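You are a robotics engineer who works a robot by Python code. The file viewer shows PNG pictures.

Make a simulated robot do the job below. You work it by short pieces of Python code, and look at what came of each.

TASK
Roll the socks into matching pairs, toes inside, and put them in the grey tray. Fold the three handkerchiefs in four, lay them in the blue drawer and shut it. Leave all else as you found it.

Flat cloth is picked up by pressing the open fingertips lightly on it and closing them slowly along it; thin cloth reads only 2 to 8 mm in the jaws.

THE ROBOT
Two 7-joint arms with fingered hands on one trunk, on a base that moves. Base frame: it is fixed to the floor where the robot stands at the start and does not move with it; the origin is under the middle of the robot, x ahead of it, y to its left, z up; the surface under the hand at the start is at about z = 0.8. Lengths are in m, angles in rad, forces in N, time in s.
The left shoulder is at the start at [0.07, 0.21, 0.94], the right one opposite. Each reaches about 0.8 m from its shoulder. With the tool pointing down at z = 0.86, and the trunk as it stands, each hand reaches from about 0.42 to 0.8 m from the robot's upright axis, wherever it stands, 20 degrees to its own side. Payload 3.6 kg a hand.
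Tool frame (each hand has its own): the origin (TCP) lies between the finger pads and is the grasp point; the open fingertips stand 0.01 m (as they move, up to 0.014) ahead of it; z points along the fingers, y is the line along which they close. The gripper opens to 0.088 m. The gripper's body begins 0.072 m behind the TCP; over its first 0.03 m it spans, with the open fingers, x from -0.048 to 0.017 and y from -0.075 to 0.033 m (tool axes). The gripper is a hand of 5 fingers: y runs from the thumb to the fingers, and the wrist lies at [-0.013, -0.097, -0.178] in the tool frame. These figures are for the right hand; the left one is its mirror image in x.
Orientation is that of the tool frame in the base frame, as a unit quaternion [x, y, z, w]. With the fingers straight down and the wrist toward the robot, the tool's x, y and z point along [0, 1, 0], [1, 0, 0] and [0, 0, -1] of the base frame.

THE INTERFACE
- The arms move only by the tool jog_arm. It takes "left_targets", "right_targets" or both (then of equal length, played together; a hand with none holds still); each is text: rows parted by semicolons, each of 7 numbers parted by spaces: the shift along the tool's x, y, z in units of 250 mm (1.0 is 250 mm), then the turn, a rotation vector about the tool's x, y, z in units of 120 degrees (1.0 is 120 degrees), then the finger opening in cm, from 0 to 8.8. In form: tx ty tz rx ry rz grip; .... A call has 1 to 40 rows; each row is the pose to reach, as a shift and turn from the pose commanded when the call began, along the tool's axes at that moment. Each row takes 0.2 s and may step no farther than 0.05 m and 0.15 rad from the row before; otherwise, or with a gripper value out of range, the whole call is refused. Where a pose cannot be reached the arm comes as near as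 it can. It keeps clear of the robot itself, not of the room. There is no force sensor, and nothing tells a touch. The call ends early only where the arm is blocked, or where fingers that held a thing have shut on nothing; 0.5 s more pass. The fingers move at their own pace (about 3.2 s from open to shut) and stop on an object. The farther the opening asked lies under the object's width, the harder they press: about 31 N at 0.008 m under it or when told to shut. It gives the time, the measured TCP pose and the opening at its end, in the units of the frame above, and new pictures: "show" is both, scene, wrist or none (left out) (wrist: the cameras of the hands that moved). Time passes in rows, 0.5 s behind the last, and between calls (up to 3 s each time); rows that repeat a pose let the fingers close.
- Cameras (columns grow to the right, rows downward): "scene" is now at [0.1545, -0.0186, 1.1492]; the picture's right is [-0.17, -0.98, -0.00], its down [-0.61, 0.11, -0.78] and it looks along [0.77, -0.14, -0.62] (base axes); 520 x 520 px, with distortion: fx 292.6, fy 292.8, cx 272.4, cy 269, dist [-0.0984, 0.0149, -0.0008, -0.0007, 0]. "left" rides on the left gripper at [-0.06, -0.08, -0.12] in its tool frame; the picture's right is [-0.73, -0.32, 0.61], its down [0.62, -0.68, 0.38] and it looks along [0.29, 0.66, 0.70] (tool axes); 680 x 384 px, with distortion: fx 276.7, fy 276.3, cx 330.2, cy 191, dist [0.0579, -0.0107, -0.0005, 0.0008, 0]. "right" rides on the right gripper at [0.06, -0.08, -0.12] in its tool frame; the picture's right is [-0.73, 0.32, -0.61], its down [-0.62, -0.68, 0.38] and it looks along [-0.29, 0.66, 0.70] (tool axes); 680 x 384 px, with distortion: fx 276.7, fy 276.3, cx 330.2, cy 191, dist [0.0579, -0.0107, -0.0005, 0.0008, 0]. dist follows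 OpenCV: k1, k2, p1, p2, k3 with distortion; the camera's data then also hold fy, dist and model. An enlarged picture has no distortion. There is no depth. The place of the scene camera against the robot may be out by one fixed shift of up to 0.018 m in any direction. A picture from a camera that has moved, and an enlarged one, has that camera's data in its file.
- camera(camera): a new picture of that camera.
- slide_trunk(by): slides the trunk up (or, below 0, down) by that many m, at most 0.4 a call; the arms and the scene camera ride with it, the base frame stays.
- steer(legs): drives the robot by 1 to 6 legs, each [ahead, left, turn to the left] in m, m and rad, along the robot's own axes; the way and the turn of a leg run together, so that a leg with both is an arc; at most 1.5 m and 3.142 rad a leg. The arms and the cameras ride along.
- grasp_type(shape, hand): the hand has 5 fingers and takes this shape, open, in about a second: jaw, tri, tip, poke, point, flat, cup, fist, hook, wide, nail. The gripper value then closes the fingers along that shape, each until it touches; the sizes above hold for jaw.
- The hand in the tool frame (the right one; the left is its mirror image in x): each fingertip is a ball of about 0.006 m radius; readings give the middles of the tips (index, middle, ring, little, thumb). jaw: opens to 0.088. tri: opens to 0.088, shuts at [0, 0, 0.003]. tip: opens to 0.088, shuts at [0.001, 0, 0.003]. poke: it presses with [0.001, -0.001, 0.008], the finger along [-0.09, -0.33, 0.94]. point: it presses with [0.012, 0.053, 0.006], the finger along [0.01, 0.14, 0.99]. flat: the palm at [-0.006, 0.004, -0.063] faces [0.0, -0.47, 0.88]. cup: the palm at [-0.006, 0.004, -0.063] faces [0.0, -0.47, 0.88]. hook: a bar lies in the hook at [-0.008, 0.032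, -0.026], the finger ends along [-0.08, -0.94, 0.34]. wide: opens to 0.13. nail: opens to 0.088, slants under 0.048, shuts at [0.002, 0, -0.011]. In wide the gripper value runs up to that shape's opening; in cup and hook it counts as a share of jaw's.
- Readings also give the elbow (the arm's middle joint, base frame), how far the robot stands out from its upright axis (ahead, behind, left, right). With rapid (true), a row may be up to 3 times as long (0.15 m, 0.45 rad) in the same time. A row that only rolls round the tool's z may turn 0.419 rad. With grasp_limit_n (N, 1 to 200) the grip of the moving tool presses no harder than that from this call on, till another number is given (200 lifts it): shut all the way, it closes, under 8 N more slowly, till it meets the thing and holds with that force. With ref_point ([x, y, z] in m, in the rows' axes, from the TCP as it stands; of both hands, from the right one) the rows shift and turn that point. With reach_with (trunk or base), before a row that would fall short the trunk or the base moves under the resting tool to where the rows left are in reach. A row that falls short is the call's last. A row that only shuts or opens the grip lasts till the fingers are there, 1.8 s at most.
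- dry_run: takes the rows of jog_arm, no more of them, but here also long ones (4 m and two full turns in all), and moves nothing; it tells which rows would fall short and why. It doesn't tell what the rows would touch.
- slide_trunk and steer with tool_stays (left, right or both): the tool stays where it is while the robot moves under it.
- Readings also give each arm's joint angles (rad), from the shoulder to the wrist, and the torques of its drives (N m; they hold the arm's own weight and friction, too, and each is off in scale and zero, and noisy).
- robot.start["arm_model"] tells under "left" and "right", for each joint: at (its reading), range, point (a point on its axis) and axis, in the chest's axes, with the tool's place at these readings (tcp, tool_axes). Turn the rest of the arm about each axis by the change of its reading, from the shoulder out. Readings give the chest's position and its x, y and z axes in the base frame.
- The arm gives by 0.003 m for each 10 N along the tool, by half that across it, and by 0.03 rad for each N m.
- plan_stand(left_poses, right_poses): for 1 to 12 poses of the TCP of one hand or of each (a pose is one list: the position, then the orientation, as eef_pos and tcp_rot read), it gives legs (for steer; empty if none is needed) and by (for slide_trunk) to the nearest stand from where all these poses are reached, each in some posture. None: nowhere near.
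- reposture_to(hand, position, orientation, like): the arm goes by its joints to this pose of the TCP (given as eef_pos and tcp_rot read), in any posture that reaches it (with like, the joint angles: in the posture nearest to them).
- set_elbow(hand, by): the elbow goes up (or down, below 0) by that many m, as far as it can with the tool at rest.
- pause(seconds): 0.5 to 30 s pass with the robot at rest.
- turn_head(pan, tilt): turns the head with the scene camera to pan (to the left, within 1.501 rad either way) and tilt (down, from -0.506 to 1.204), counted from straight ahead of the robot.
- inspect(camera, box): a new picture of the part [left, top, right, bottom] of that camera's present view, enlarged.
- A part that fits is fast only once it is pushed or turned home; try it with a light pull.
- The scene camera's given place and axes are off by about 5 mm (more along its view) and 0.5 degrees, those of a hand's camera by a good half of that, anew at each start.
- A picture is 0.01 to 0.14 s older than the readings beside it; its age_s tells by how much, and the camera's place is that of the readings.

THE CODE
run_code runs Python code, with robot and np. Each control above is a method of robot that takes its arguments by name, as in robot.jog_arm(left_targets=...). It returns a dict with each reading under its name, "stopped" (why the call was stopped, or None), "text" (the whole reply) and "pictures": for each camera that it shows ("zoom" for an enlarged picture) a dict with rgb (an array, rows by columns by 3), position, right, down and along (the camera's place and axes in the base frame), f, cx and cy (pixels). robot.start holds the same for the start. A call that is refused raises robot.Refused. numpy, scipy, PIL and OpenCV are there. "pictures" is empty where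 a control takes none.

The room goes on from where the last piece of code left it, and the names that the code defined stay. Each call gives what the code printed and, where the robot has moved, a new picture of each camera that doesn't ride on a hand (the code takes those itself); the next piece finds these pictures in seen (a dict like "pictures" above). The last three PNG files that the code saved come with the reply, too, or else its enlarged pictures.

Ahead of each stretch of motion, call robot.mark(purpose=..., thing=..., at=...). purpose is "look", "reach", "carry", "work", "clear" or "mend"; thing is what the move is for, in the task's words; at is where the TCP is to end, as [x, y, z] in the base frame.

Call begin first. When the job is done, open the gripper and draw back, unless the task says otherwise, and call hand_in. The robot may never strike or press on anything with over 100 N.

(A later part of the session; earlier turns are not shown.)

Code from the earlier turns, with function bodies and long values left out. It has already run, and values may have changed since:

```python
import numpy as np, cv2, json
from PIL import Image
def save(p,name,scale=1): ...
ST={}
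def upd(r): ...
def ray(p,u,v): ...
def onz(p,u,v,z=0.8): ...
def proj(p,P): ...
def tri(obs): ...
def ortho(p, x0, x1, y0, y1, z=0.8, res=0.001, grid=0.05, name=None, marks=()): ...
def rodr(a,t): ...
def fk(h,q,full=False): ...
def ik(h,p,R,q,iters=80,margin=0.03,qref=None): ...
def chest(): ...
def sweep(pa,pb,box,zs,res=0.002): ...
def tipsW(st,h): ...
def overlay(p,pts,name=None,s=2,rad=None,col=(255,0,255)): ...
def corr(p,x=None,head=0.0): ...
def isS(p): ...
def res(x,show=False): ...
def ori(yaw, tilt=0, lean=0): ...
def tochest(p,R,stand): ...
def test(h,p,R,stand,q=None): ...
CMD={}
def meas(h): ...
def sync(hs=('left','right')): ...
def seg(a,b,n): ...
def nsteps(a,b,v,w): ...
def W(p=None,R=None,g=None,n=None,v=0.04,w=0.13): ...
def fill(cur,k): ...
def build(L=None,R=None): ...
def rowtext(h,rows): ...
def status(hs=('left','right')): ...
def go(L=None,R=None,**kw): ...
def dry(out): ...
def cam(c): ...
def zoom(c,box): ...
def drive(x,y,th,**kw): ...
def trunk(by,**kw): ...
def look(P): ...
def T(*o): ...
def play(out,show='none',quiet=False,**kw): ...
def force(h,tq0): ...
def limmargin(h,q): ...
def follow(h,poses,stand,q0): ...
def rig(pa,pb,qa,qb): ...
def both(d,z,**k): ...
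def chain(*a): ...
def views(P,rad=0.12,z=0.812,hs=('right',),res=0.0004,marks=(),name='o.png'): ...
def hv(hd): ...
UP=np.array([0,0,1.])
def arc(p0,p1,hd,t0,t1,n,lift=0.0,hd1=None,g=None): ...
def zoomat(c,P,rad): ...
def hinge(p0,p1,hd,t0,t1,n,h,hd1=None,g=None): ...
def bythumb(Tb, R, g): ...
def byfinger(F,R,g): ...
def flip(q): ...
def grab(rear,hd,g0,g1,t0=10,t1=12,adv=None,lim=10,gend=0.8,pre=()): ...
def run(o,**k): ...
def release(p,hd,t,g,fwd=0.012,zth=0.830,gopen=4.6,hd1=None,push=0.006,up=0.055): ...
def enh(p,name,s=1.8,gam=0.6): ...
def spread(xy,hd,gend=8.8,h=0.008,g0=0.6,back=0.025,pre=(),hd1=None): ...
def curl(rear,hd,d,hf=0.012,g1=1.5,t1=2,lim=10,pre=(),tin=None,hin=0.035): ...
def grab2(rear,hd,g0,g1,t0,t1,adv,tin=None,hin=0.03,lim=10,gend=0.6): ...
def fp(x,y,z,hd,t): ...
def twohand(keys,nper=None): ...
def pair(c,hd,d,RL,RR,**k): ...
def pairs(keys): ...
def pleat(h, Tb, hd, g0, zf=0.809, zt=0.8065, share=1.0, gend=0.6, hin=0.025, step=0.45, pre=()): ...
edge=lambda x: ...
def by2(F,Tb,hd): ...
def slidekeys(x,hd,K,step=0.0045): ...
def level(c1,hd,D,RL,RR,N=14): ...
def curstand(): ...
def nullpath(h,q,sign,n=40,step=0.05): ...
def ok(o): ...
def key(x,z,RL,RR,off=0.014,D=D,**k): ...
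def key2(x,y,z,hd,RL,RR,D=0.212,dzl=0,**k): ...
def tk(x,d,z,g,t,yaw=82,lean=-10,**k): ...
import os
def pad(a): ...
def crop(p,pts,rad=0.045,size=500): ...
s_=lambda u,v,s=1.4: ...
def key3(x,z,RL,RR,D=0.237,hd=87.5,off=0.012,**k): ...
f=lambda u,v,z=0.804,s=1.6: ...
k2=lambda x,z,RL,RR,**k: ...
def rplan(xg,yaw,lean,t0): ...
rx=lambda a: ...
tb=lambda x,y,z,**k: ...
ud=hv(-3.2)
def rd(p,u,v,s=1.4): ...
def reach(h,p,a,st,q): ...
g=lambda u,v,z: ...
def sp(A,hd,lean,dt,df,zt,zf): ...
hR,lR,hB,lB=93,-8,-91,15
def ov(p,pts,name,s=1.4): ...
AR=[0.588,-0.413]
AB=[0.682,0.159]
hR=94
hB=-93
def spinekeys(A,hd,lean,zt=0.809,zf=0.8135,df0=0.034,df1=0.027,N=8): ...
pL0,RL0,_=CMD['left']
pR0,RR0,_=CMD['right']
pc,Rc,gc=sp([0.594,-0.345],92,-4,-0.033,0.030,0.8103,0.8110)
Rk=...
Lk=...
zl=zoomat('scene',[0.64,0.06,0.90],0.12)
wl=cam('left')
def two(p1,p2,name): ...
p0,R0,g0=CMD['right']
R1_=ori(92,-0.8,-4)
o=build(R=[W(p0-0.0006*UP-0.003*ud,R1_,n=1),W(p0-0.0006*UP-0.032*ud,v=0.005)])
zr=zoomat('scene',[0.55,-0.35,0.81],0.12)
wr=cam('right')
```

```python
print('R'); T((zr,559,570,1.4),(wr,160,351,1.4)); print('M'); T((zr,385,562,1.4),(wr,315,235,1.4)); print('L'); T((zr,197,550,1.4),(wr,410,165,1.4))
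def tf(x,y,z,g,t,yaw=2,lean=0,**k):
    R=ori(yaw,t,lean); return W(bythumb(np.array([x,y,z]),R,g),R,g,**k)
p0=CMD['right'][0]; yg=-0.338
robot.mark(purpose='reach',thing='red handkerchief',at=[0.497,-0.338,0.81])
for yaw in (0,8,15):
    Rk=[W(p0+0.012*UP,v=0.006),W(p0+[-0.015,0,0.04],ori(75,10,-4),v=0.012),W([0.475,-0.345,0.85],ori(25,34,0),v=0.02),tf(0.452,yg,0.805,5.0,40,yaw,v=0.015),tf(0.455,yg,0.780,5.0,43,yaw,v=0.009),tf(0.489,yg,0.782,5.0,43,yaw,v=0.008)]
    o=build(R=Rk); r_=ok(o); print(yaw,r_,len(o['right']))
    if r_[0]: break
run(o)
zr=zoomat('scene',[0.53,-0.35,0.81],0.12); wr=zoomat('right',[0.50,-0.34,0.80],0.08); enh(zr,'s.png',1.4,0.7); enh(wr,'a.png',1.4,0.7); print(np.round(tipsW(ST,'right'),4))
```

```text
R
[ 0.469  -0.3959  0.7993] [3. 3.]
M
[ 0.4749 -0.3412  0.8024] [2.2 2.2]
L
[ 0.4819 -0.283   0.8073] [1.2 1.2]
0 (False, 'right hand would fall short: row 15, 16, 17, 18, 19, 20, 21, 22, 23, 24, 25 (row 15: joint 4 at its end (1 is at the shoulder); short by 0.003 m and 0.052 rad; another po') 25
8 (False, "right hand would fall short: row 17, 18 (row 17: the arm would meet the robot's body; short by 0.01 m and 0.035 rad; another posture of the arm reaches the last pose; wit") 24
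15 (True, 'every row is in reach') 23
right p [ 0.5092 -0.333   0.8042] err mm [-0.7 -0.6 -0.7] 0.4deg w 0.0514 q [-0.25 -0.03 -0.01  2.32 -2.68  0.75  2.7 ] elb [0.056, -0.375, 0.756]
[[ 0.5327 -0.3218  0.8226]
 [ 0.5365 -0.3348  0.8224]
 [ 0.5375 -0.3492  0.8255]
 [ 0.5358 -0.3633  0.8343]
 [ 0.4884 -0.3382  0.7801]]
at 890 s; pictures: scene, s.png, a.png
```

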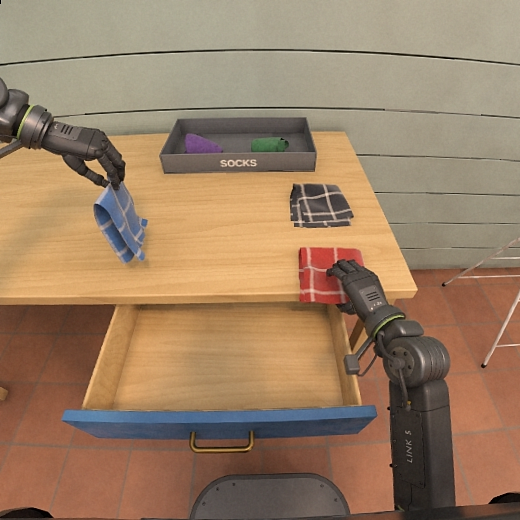

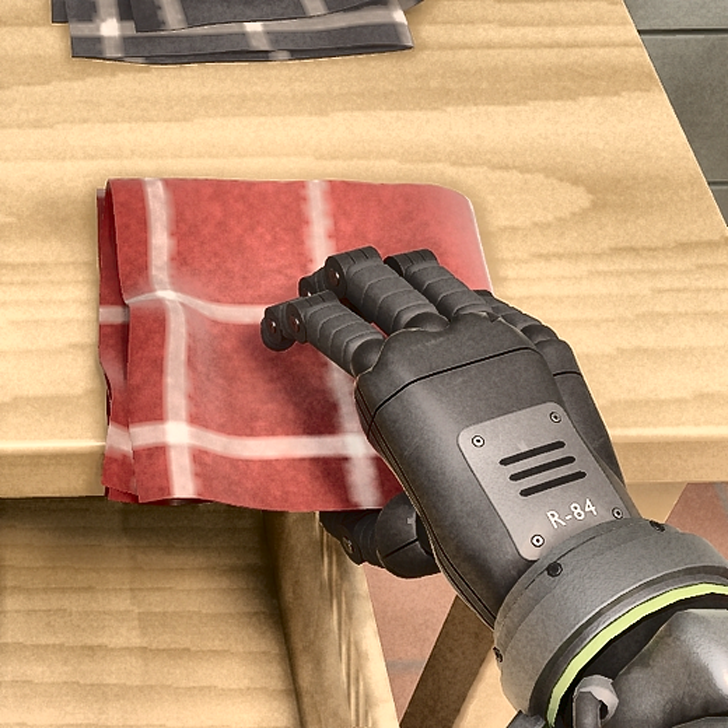

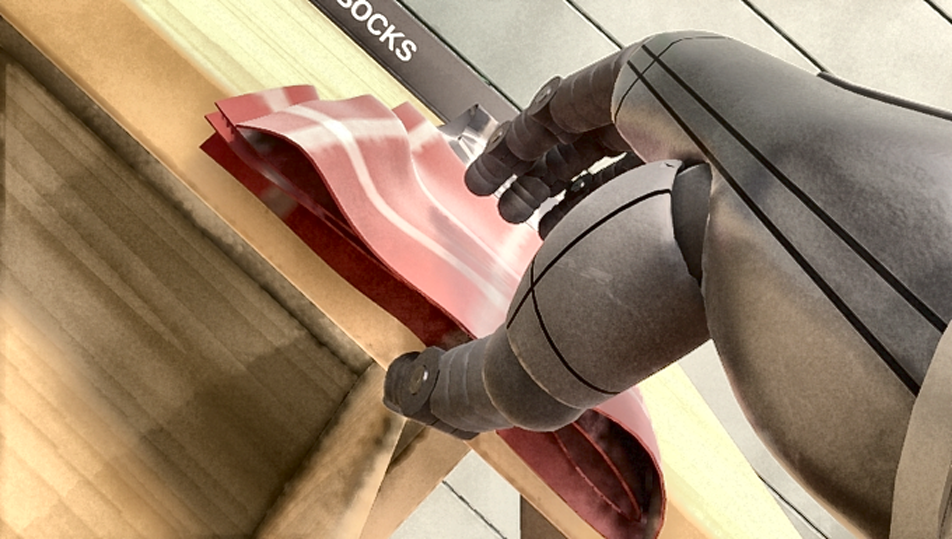

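```python
Rk=[tf(0.489+0.002*s,yg,0.782+0.021*s,5.0-4.3*s,43,15) for s in np.arange(1,10)/9]+[W(g=0.0,n=3)]
o=build(R=Rk); print(ok(o)); run(o,grasp_limit_n=12)
wr=zoomat('right',[0.50,-0.34,0.81],0.08); enh(wr,'a.png',1.4,0.7); print(np.round(tipsW(ST,'right'),4))
if ST['right_gripper_width']>0.003:
    robot.mark(purpose='carry',thing='red handkerchief',at=[0.425,-0.02,0.675])
    p0=CMD['right'][0]
    o=build(R=[W(p0+[0.004,0,0.025],v=0.007),W([0.525,-0.33,0.89],ori(22,32,0),v=0.014),W([0.545,-0.31,0.96],ori(45,20,0),v=0.016)]); print(ok(o)); run(o)
    zr=zoomat('scene',[0.55,-0.31,0.90],0.14); wr=cam('right'); enh(zr,'s.png',1.4,0.7); enh(wr,'b.png',1.4,0.7)
```

```text
(True, 'every row is in reach')
right p [ 0.496  -0.3367  0.8107] err mm [-0.7 -0.2 -0.6] 0.4deg w 0.0078 q [-0.28 -0.01 -0.    2.37 -2.67  0.76  2.72] elb [0.045, -0.38, 0.758]
[[ 0.5026 -0.3298  0.8141]
 [ 0.5063 -0.3442  0.8139]
 [ 0.5077 -0.3586  0.8132]
 [ 0.5018 -0.3727  0.8215]
 [ 0.4917 -0.3365  0.8062]]
(False, 'right hand would fall short: row 10, 11, 12, 13, 14 (row 10: joint 6, 7 at its end (1 is at the shoulder); short by 0.005 m and 0.017 rad; another posture of the arm reac')
right hand would fall short: row 10, 11, 12, 13, 14 (row 10: joint 6, 7 at its end (1 is at the shoulder); short by 0.005 m and 0.017 rad; another posture of the arm reaches the last pose; with reach_with the robot looks for a place from which the rows are in reach)
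right fingertips at the last pose, as now bent (base frame): [[0.547, -0.301, 0.959], [0.557, -0.311, 0.96], [0.565, -0.324, 0.96], [0.571, -0.335, 0.971], [0.54, -0.314, 0.956]]
Traceback (most recent call last):
  File "code274", line 8, in <module>
    o=build(R=[W(p0+[0.004,0,0.025],v=0.007),W([0.525,-0.33,0.89],ori(22,32,0),v=0.014),W([0.545,-0.31,0.96],ori(45,20,0),v=0.016)]); print(ok(o)); run(o)
                                                                                                                                                    ~~~^^^
  File "code39", line 3, in run
    if 'every row' not in r['text']: print(r['text']); raise RuntimeError('reach')
                                                       ^^^^^^^^^^^^^^^^^^^^^^^^^^^
RuntimeError: reach
at 893 s; pictures: scene, a.png
```

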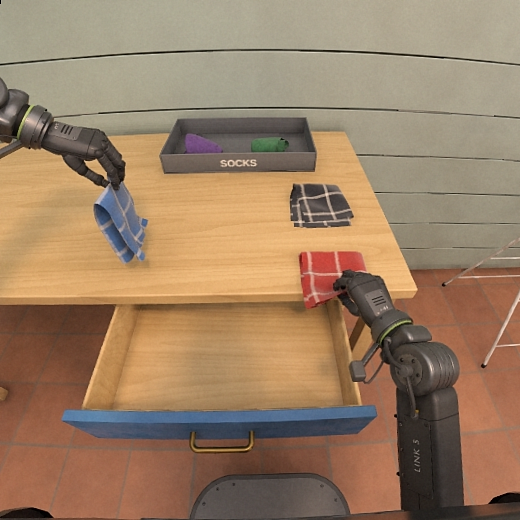

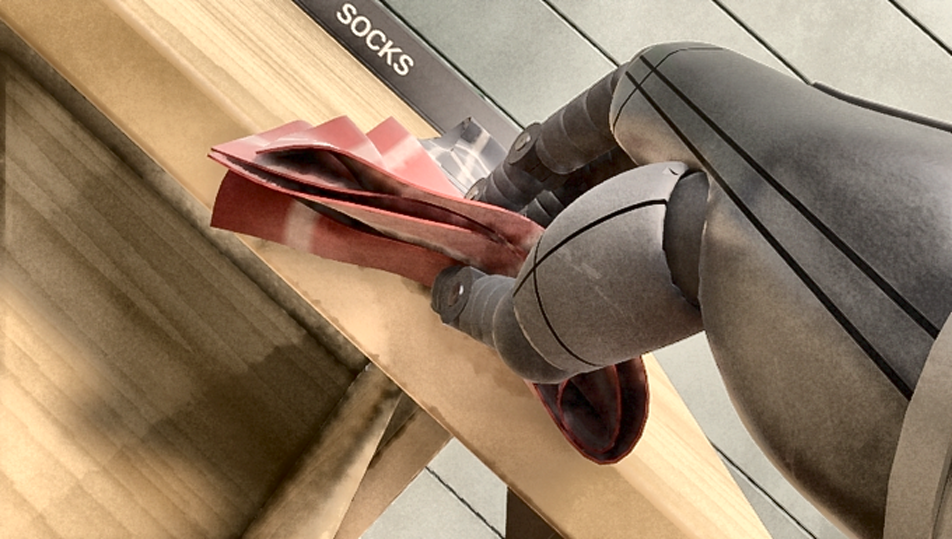

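```python
wr2=zoomat('right',[0.492,-0.32,0.805],0.035); enh(wr2,'a.png',1.4,0.6)
zr=zoomat('scene',[0.51,-0.32,0.80],0.08); enh(zr,'s.png',1.4,0.7)
wl=zoomat('left',[0.50,-0.32,0.80],0.09); enh(wl,'b.png',1.4,0.7)
```

```text
at 893 s; pictures: a.png, s.png, b.png
```

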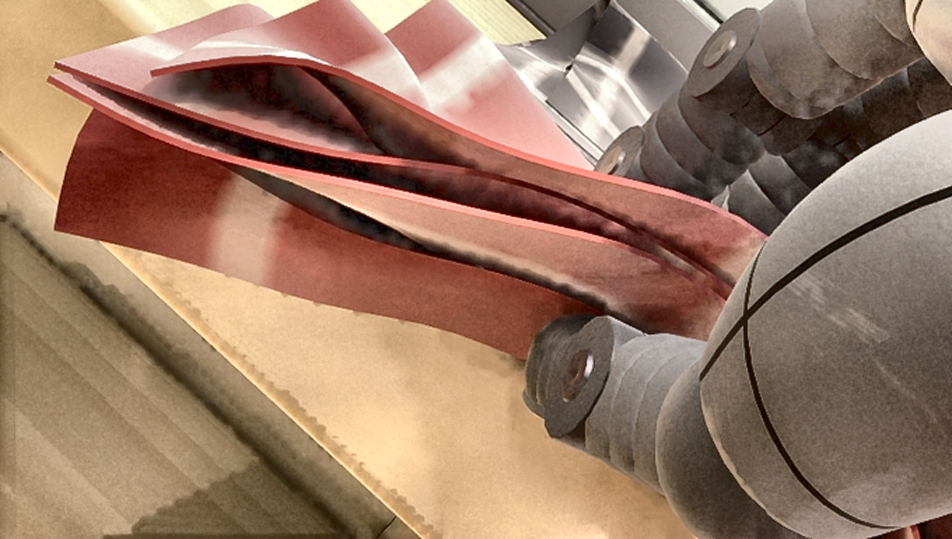

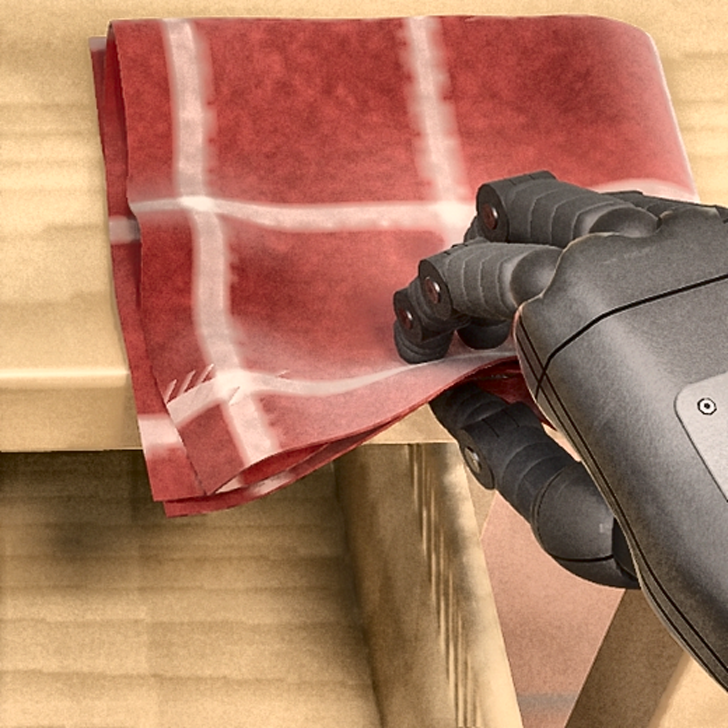

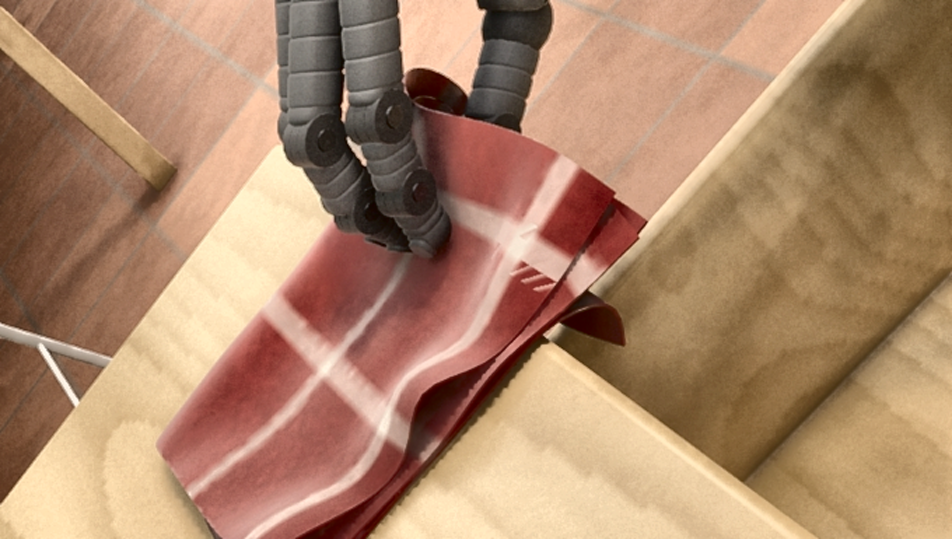

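```python
robot.mark(purpose='mend',thing='red handkerchief',at=[0.497,-0.338,0.81])
Rk=[tf(0.491-0.013*s,yg-0.002*s,0.803-0.029*s,0.7+4.1*s,43+7*s,15) for s in np.arange(1,10)/9]
o=build(R=Rk); print(ok(o)); run(o,grasp_limit_n=12)
wr2=zoomat('right',[0.485,-0.325,0.797],0.05); enh(wr2,'a.png',1.4,0.6)
zr=zoomat('scene',[0.51,-0.32,0.80],0.08); enh(zr,'s.png',1.4,0.7); print(np.round(tipsW(ST,'right'),4))
wl=zoomat('left',[0.50,-0.32,0.80],0.09); enh(wl,'b.png',1.4,0.7)
```

```text
(True, 'every row is in reach')
right p [ 0.4951 -0.3359  0.7981] err mm [-0.4 -0.6 -0.5] 0.1deg w 0.0466 q [-0.36  0.07 -0.04  2.29 -2.52  0.48  2.62] elb [0.022, -0.401, 0.763]
[[ 0.515  -0.3253  0.8183]
 [ 0.5183 -0.3402  0.8186]
 [ 0.5198 -0.3527  0.8212]
 [ 0.5172 -0.367   0.8295]
 [ 0.4785 -0.3408  0.7723]]
at 896 s; pictures: scene, a.png, s.png, b.png
```

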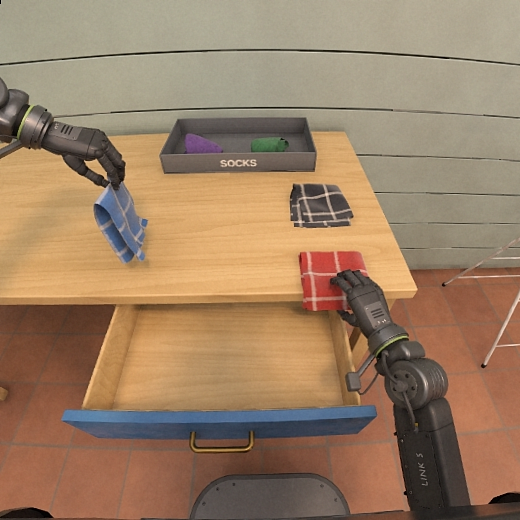

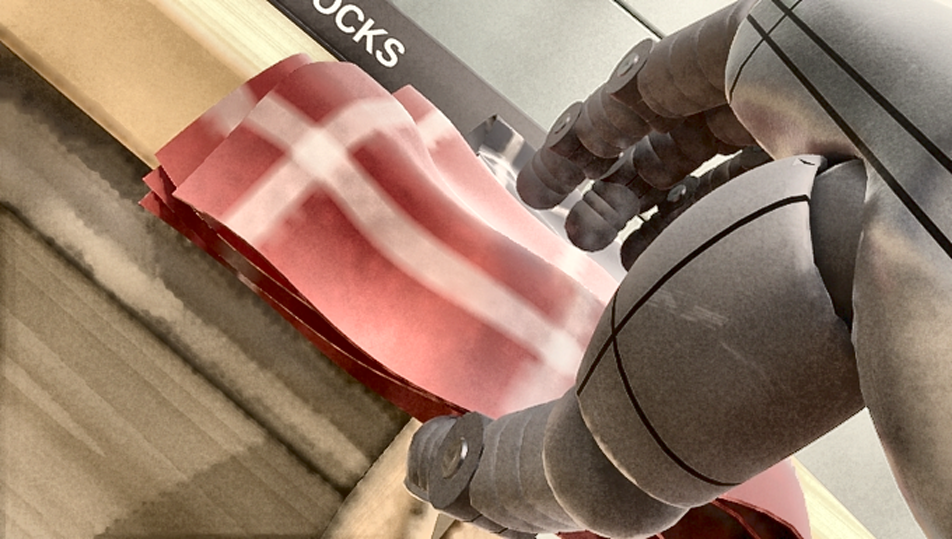

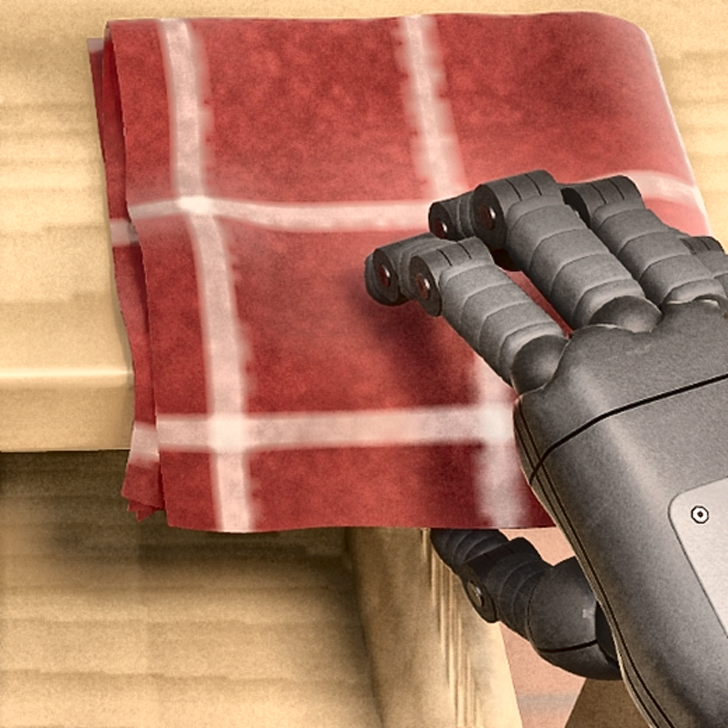

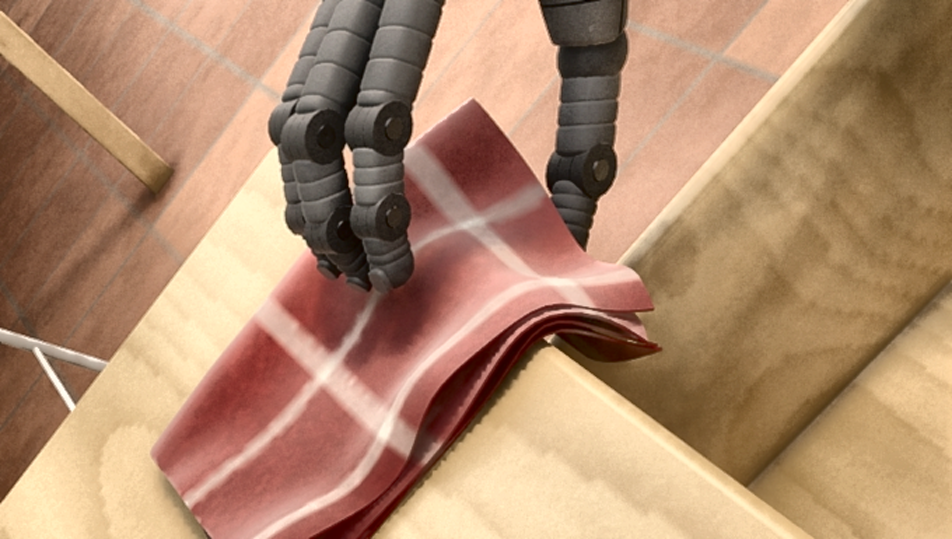

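```python
y2=-0.338
Rk=[tf(0.481,y2,0.7695,4.8,52,15,v=0.004),tf(0.496,y2,0.771,4.8,52,15,v=0.006)]+[tf(0.496-0.004*s,y2,0.771+0.033*s,4.8-4.1*s,52-7*s,15) for s in np.arange(1,10)/9]+[W(g=0.0,n=3)]
o=build(R=Rk); print(ok(o)); run(o,grasp_limit_n=12)
wr2=zoomat('right',[0.49,-0.325,0.805],0.05); enh(wr2,'a.png',1.4,0.6)
zr=zoomat('scene',[0.51,-0.32,0.80],0.08); enh(zr,'s.png',1.4,0.7); print(np.round(tipsW(ST,'right'),4))
wl=zoomat('left',[0.50,-0.32,0.80],0.09); enh(wl,'b.png',1.4,0.7)
```

```text
(True, 'every row is in reach')
right p [ 0.4969 -0.3371  0.8123] err mm [-0.6 -0.6 -0.2] 0.3deg w 0.0056 q [-0.3   0.   -0.    2.36 -2.63  0.71  2.69] elb [0.041, -0.383, 0.758]
[[ 0.5031 -0.3304  0.8145]
 [ 0.5062 -0.3437  0.8169]
 [ 0.5064 -0.3584  0.8151]
 [ 0.5027 -0.3727  0.8225]
 [ 0.4943 -0.3365  0.8084]]
at 900 s; pictures: scene, a.png, s.png, b.png
```

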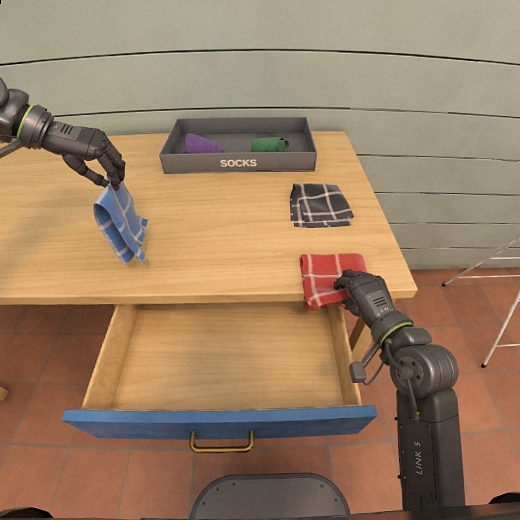

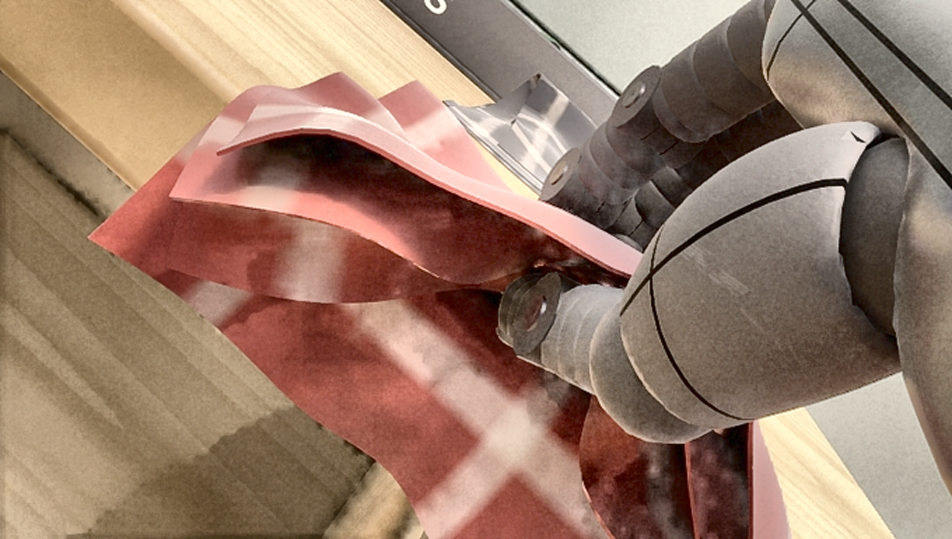

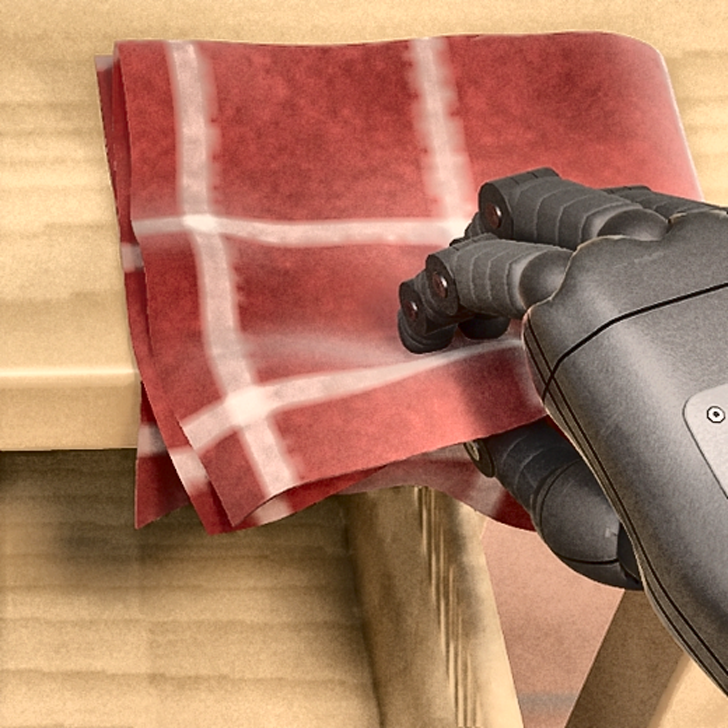

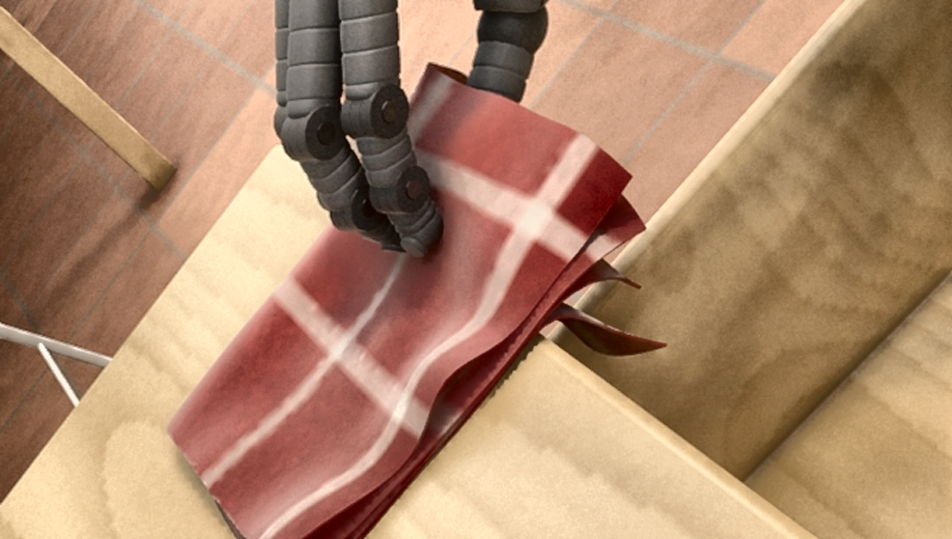

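```python
robot.mark(purpose='mend',thing='red handkerchief spine',at=[0.49,-0.39,0.81])
Rk=[tf(0.492-0.018*s,y2-0.004*s,0.804-0.014*s,0.7+2.9*s,45,15) for s in np.arange(1,7)/6]
Rk+=[tf(0.445,-0.350,0.792,4.2,45,15,v=0.008),tf(0.432,-0.38,0.81,5.0,42,30,v=0.014),tf(0.455,-0.445,0.815,5.6,38,66,-6,v=0.016)]
o=build(R=Rk); print(ok(o),len(o['right'])); r=dry(o)
```

```text
(True, 'every row is in reach') 18
every row is in reach
right fingertips at the last pose, as now bent (base frame): [[0.464, -0.412, 0.839], [0.476, -0.419, 0.841], [0.487, -0.43, 0.842], [0.495, -0.44, 0.851], [0.463, -0.424, 0.833]]
at 900 s; pictures: scene
```

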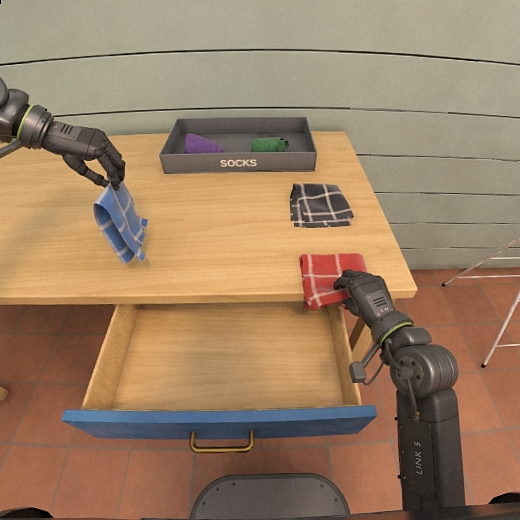

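```python
Rk=[tf(0.492-0.014*s,y2-0.002*s,0.804-0.030*s,0.7+4.1*s,45+5*s,15) for s in np.arange(1,10)/9]
Rk+=[tf(0.445,-0.346,0.774,5.4,50,15,v=0.007),tf(0.425,-0.385,0.795,5.8,44,30,v=0.014),tf(0.445,-0.445,0.795,6.2,42,66,-6,v=0.016)]
o=build(R=Rk); print(ok(o),len(o['right'])); run(o)
wr2=zoomat('right',[0.49,-0.385,0.80],0.07); enh(wr2,'a.png',1.4,0.6)
zr=zoomat('scene',[0.51,-0.35,0.80],0.10); enh(zr,'s.png',1.4,0.7); print(np.round(tipsW(ST,'right'),4))
wl=zoomat('left',[0.50,-0.35,0.80],0.10); enh(wl,'b.png',1.4,0.7)
```

```text
(True, 'every row is in reach') 23
right p [ 0.4554 -0.421   0.821 ] err mm [-0.2 -0.3 -0.6] 0.3deg w 0.0614 q [-0.17  0.78  0.16  1.98 -1.12  1.03  1.88] elb [0.081, -0.605, 0.844]
[[ 0.4637 -0.3924  0.8435]
 [ 0.4762 -0.3988  0.8442]
 [ 0.4874 -0.4069  0.8467]
 [ 0.4937 -0.4182  0.8569]
 [ 0.4456 -0.4445  0.7936]]
at 906 s; pictures: scene, a.png, s.png, b.png
```

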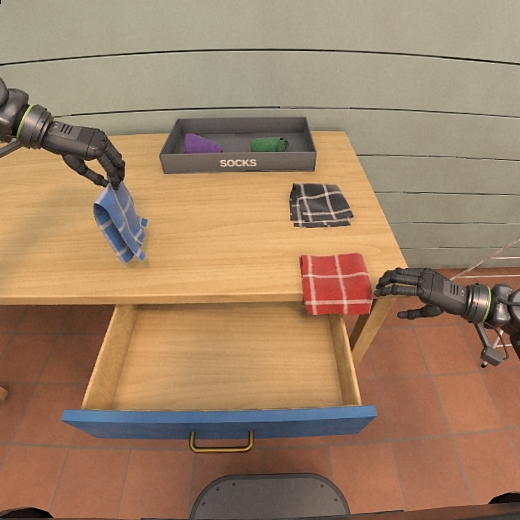

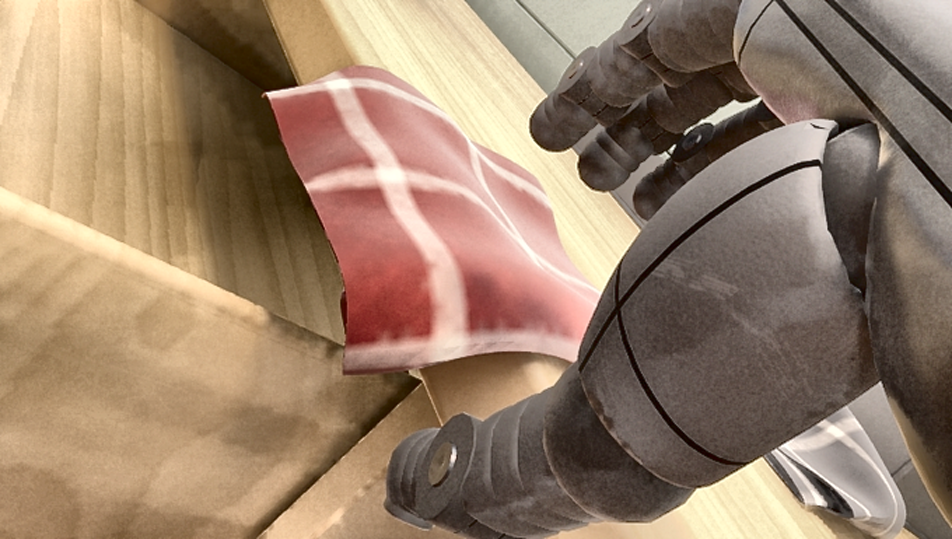

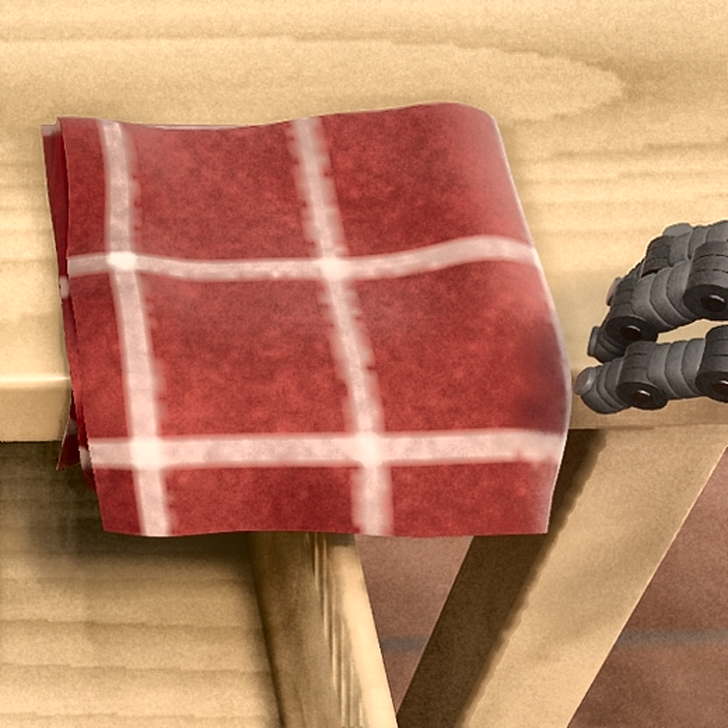

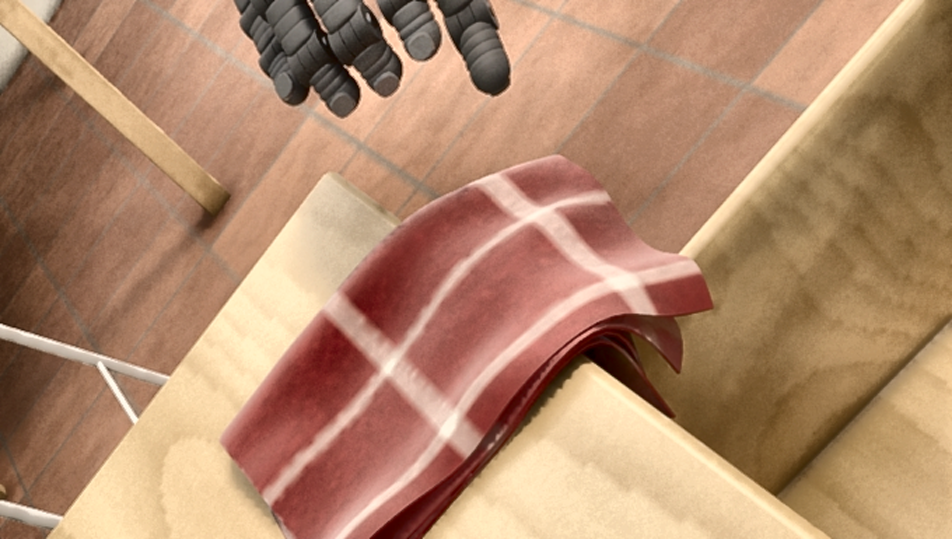

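```python
print('spine end'); T((wr2,344,368,1.4),(zr,548,532,1.4),(wl,560,155,1.4))
print('spine b1'); T((wr2,451,348,1.4),(zr,562,445,1.4),(wl,485,183,1.4))
print('spine b2'); T((zr,535,255,1.4),(wl,325,300,1.4))
print('spine far'); T((zr,497,122,1.4),(wl,221,441,1.4))
print('cross'); T((wr2,390,176,1.4),(zr,369,449,1.4),(wl,530,215,1.4))
print('table edge',[np.round(onz(zr,*s_(u_,v_),0.800),4) for u_,v_ in [(20,378),(575,372)]], np.round(onz(wr2,*s_(545,362),0.802),4))
def tg(x,y,z,g,t,yaw=70,lean=0,**k):
    R=ori(yaw,t,lean); return W(bythumb(np.array([x,y,z]),R,g),R,g,**k)
```

```text
spine end
[ 0.4605 -0.3979  0.7767] [5.5 6.7 7. ]
spine b1
[ 0.4792 -0.4016  0.7915] [3.4 4.7 4.7]
spine b2
[ 0.5336 -0.4033  0.8123] [0.2 0.2]
spine far
[ 0.59   -0.4112  0.8074] [0.4 0.4]
cross
[ 0.481  -0.3461  0.7985] [2.6 1.9 2. ]
table edge [array([ 0.5135, -0.2566,  0.8   ]), array([ 0.5019, -0.4076,  0.8   ])] [ 0.4929 -0.4152  0.802 ]
at 906 s; pictures: none, as the robot has not moved
```

```python
Rk=[tg(0.474,-0.432,0.770,6.2,54,74,v=0.012),tg(0.4875,-0.380,0.770,6.2,55,74,v=0.008)]
o=build(R=Rk); print(ok(o),len(o['right'])); run(o)
wr2=zoomat('right',[0.485,-0.385,0.79],0.06); enh(wr2,'a.png',1.4,0.6)
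zr=zoomat('scene',[0.51,-0.35,0.80],0.10); enh(zr,'s.png',1.4,0.7); print(np.round(tipsW(ST,'right'),4))
```

```text
(True, 'every row is in reach') 10
right p [ 0.4926 -0.3616  0.8016] err mm [-0.4 -0.7 -0.3] 0.4deg w 0.0614 q [ 0.16  0.71 -0.24  1.64 -0.83  1.13  1.62] elb [0.156, -0.585, 0.831]
[[ 0.4948 -0.338   0.8305]
 [ 0.5085 -0.3416  0.8301]
 [ 0.5212 -0.3474  0.831 ]
 [ 0.5299 -0.3591  0.8385]
 [ 0.4877 -0.3795  0.7692]]
at 909 s; pictures: scene, a.png, s.png
```

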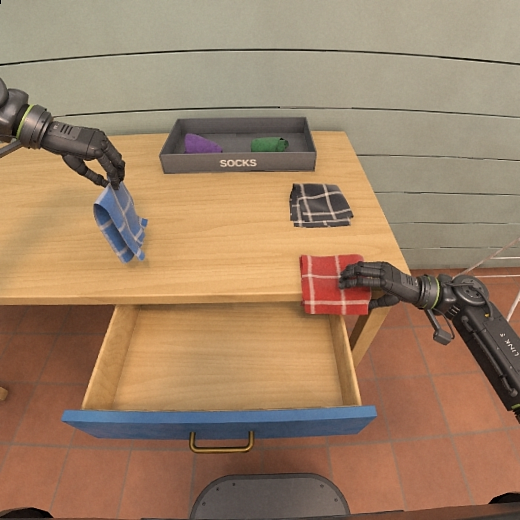

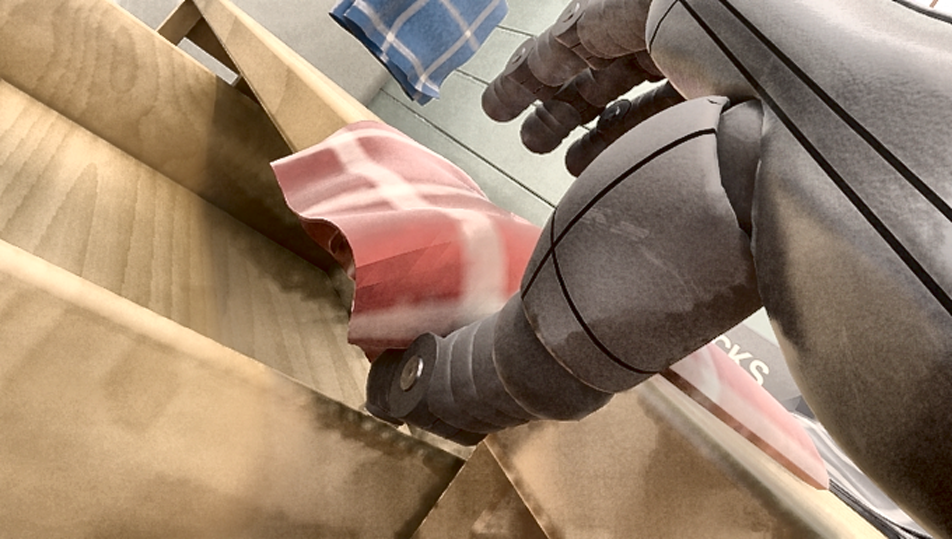

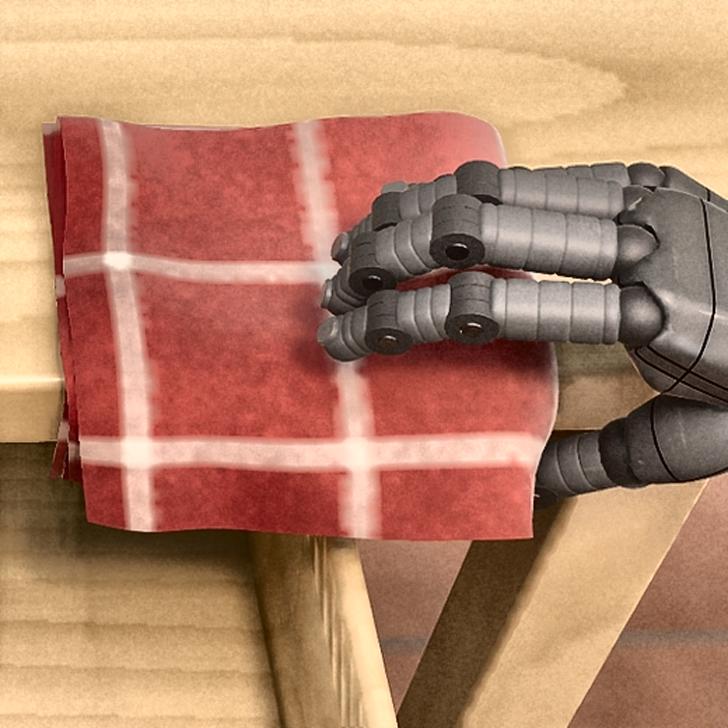

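```python
Rk=[tg(0.4875+0.001*s,-0.380+0.003*s,0.770+0.037*s,6.2-5.4*s,55-8*s,74) for s in np.arange(1,13)/12]+[W(g=0.0,n=3)]
o=build(R=Rk); print(ok(o),len(o['right'])); run(o,grasp_limit_n=12)
wr2=zoomat('right',[0.49,-0.375,0.805],0.06); enh(wr2,'a.png',1.4,0.6)
zr=zoomat('scene',[0.51,-0.35,0.80],0.10); enh(zr,'s.png',1.4,0.7); print(np.round(tipsW(ST,'right'),4))
wl=zoomat('left',[0.50,-0.35,0.80],0.10); enh(wl,'b.png',1.4,0.7)
```

```text
(True, 'every row is in reach') 15
right p [ 0.4897 -0.3718  0.8158] err mm [-0.4 -0.3 -0.2] 0.2deg w 0.0085 q [ 0.19  0.82 -0.26  1.73 -0.9   1.08  1.74] elb [0.157, -0.61, 0.855]
[[ 0.488  -0.3638  0.8196]
 [ 0.5006 -0.3673  0.8208]
 [ 0.514  -0.3735  0.8198]
 [ 0.5234 -0.3845  0.8273]
 [ 0.4889 -0.3755  0.8119]]
at 913 s; pictures: scene, a.png, s.png, b.png
```

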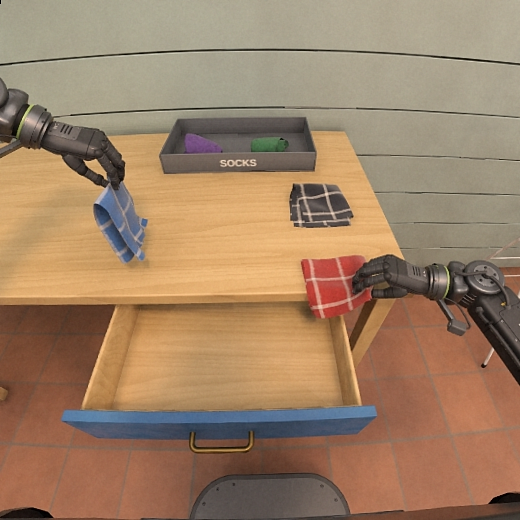

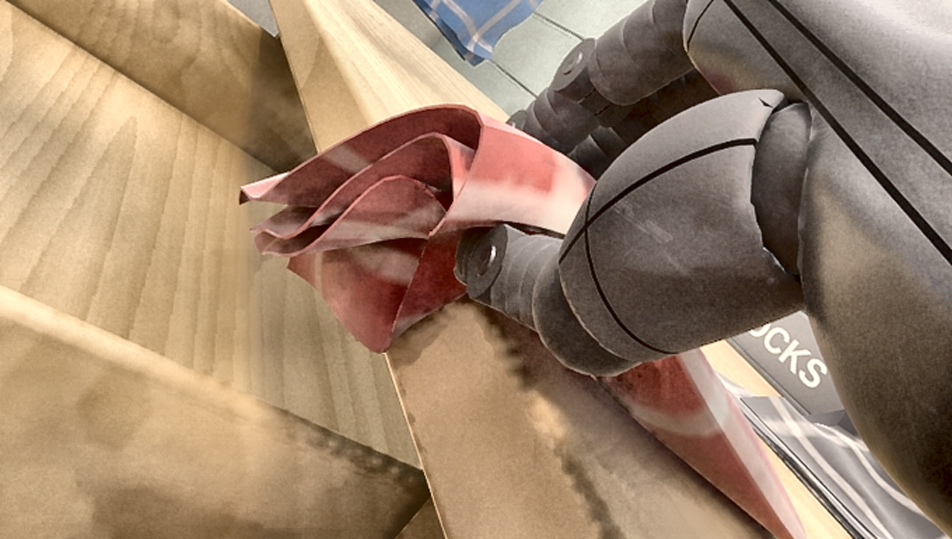

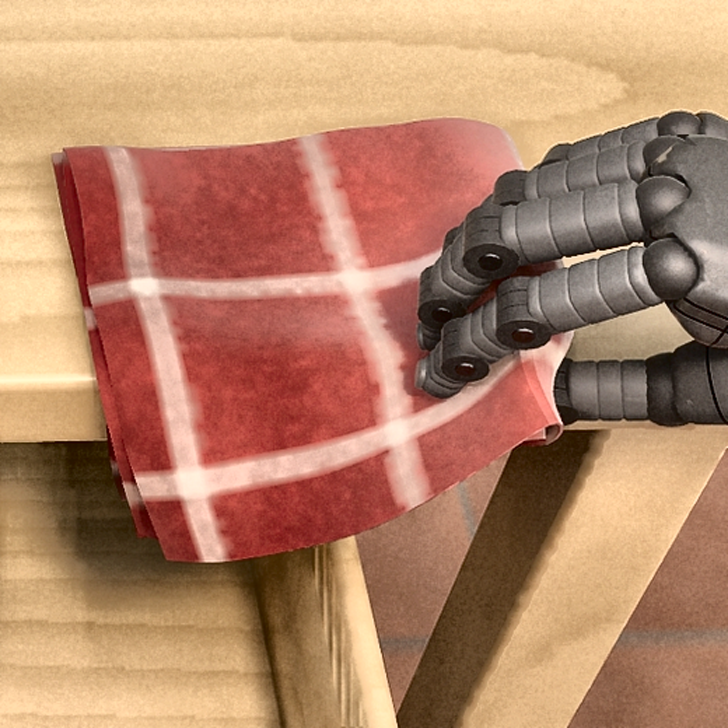

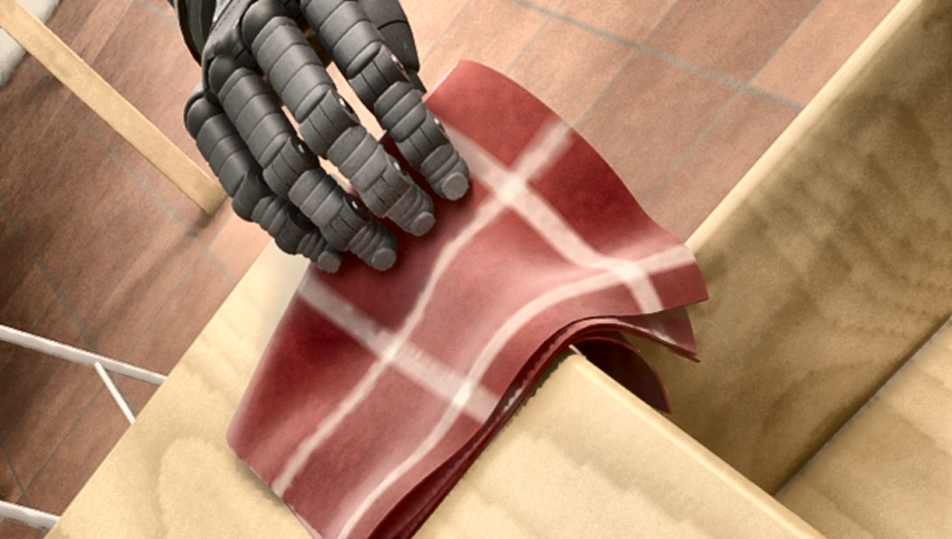

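```python
robot.mark(purpose='carry',thing='red handkerchief',at=[0.41,-0.01,0.675])
o=build(R=[W([0.505,-0.368,0.84],ori(75,42,0),v=0.008),W([0.53,-0.345,0.89],ori(78,32,0),v=0.013),W([0.535,-0.30,0.965],ori(80,18,0),v=0.016)]); print(ok(o),len(o['right'])); run(o)
zr=zoomat('scene',[0.55,-0.30,0.90],0.13); enh(zr,'s.png',1.4,0.7); wr=cam('right'); enh(wr,'a.png',1.4,0.7); wl=zoomat('left',[0.55,-0.30,0.90],0.12); enh(wl,'b.png',1.4,0.7)
```

```text
(True, 'every row is in reach') 15
right p [ 0.5352 -0.3004  0.9649] err mm [ 0.2 -0.4 -0.1] 0.2deg w 0.0081 q [ 1.17  0.82 -0.87  1.78 -1.23  1.21  2.52] elb [0.304, -0.608, 0.988]
at 917 s; pictures: scene, s.png, a.png, b.png
```

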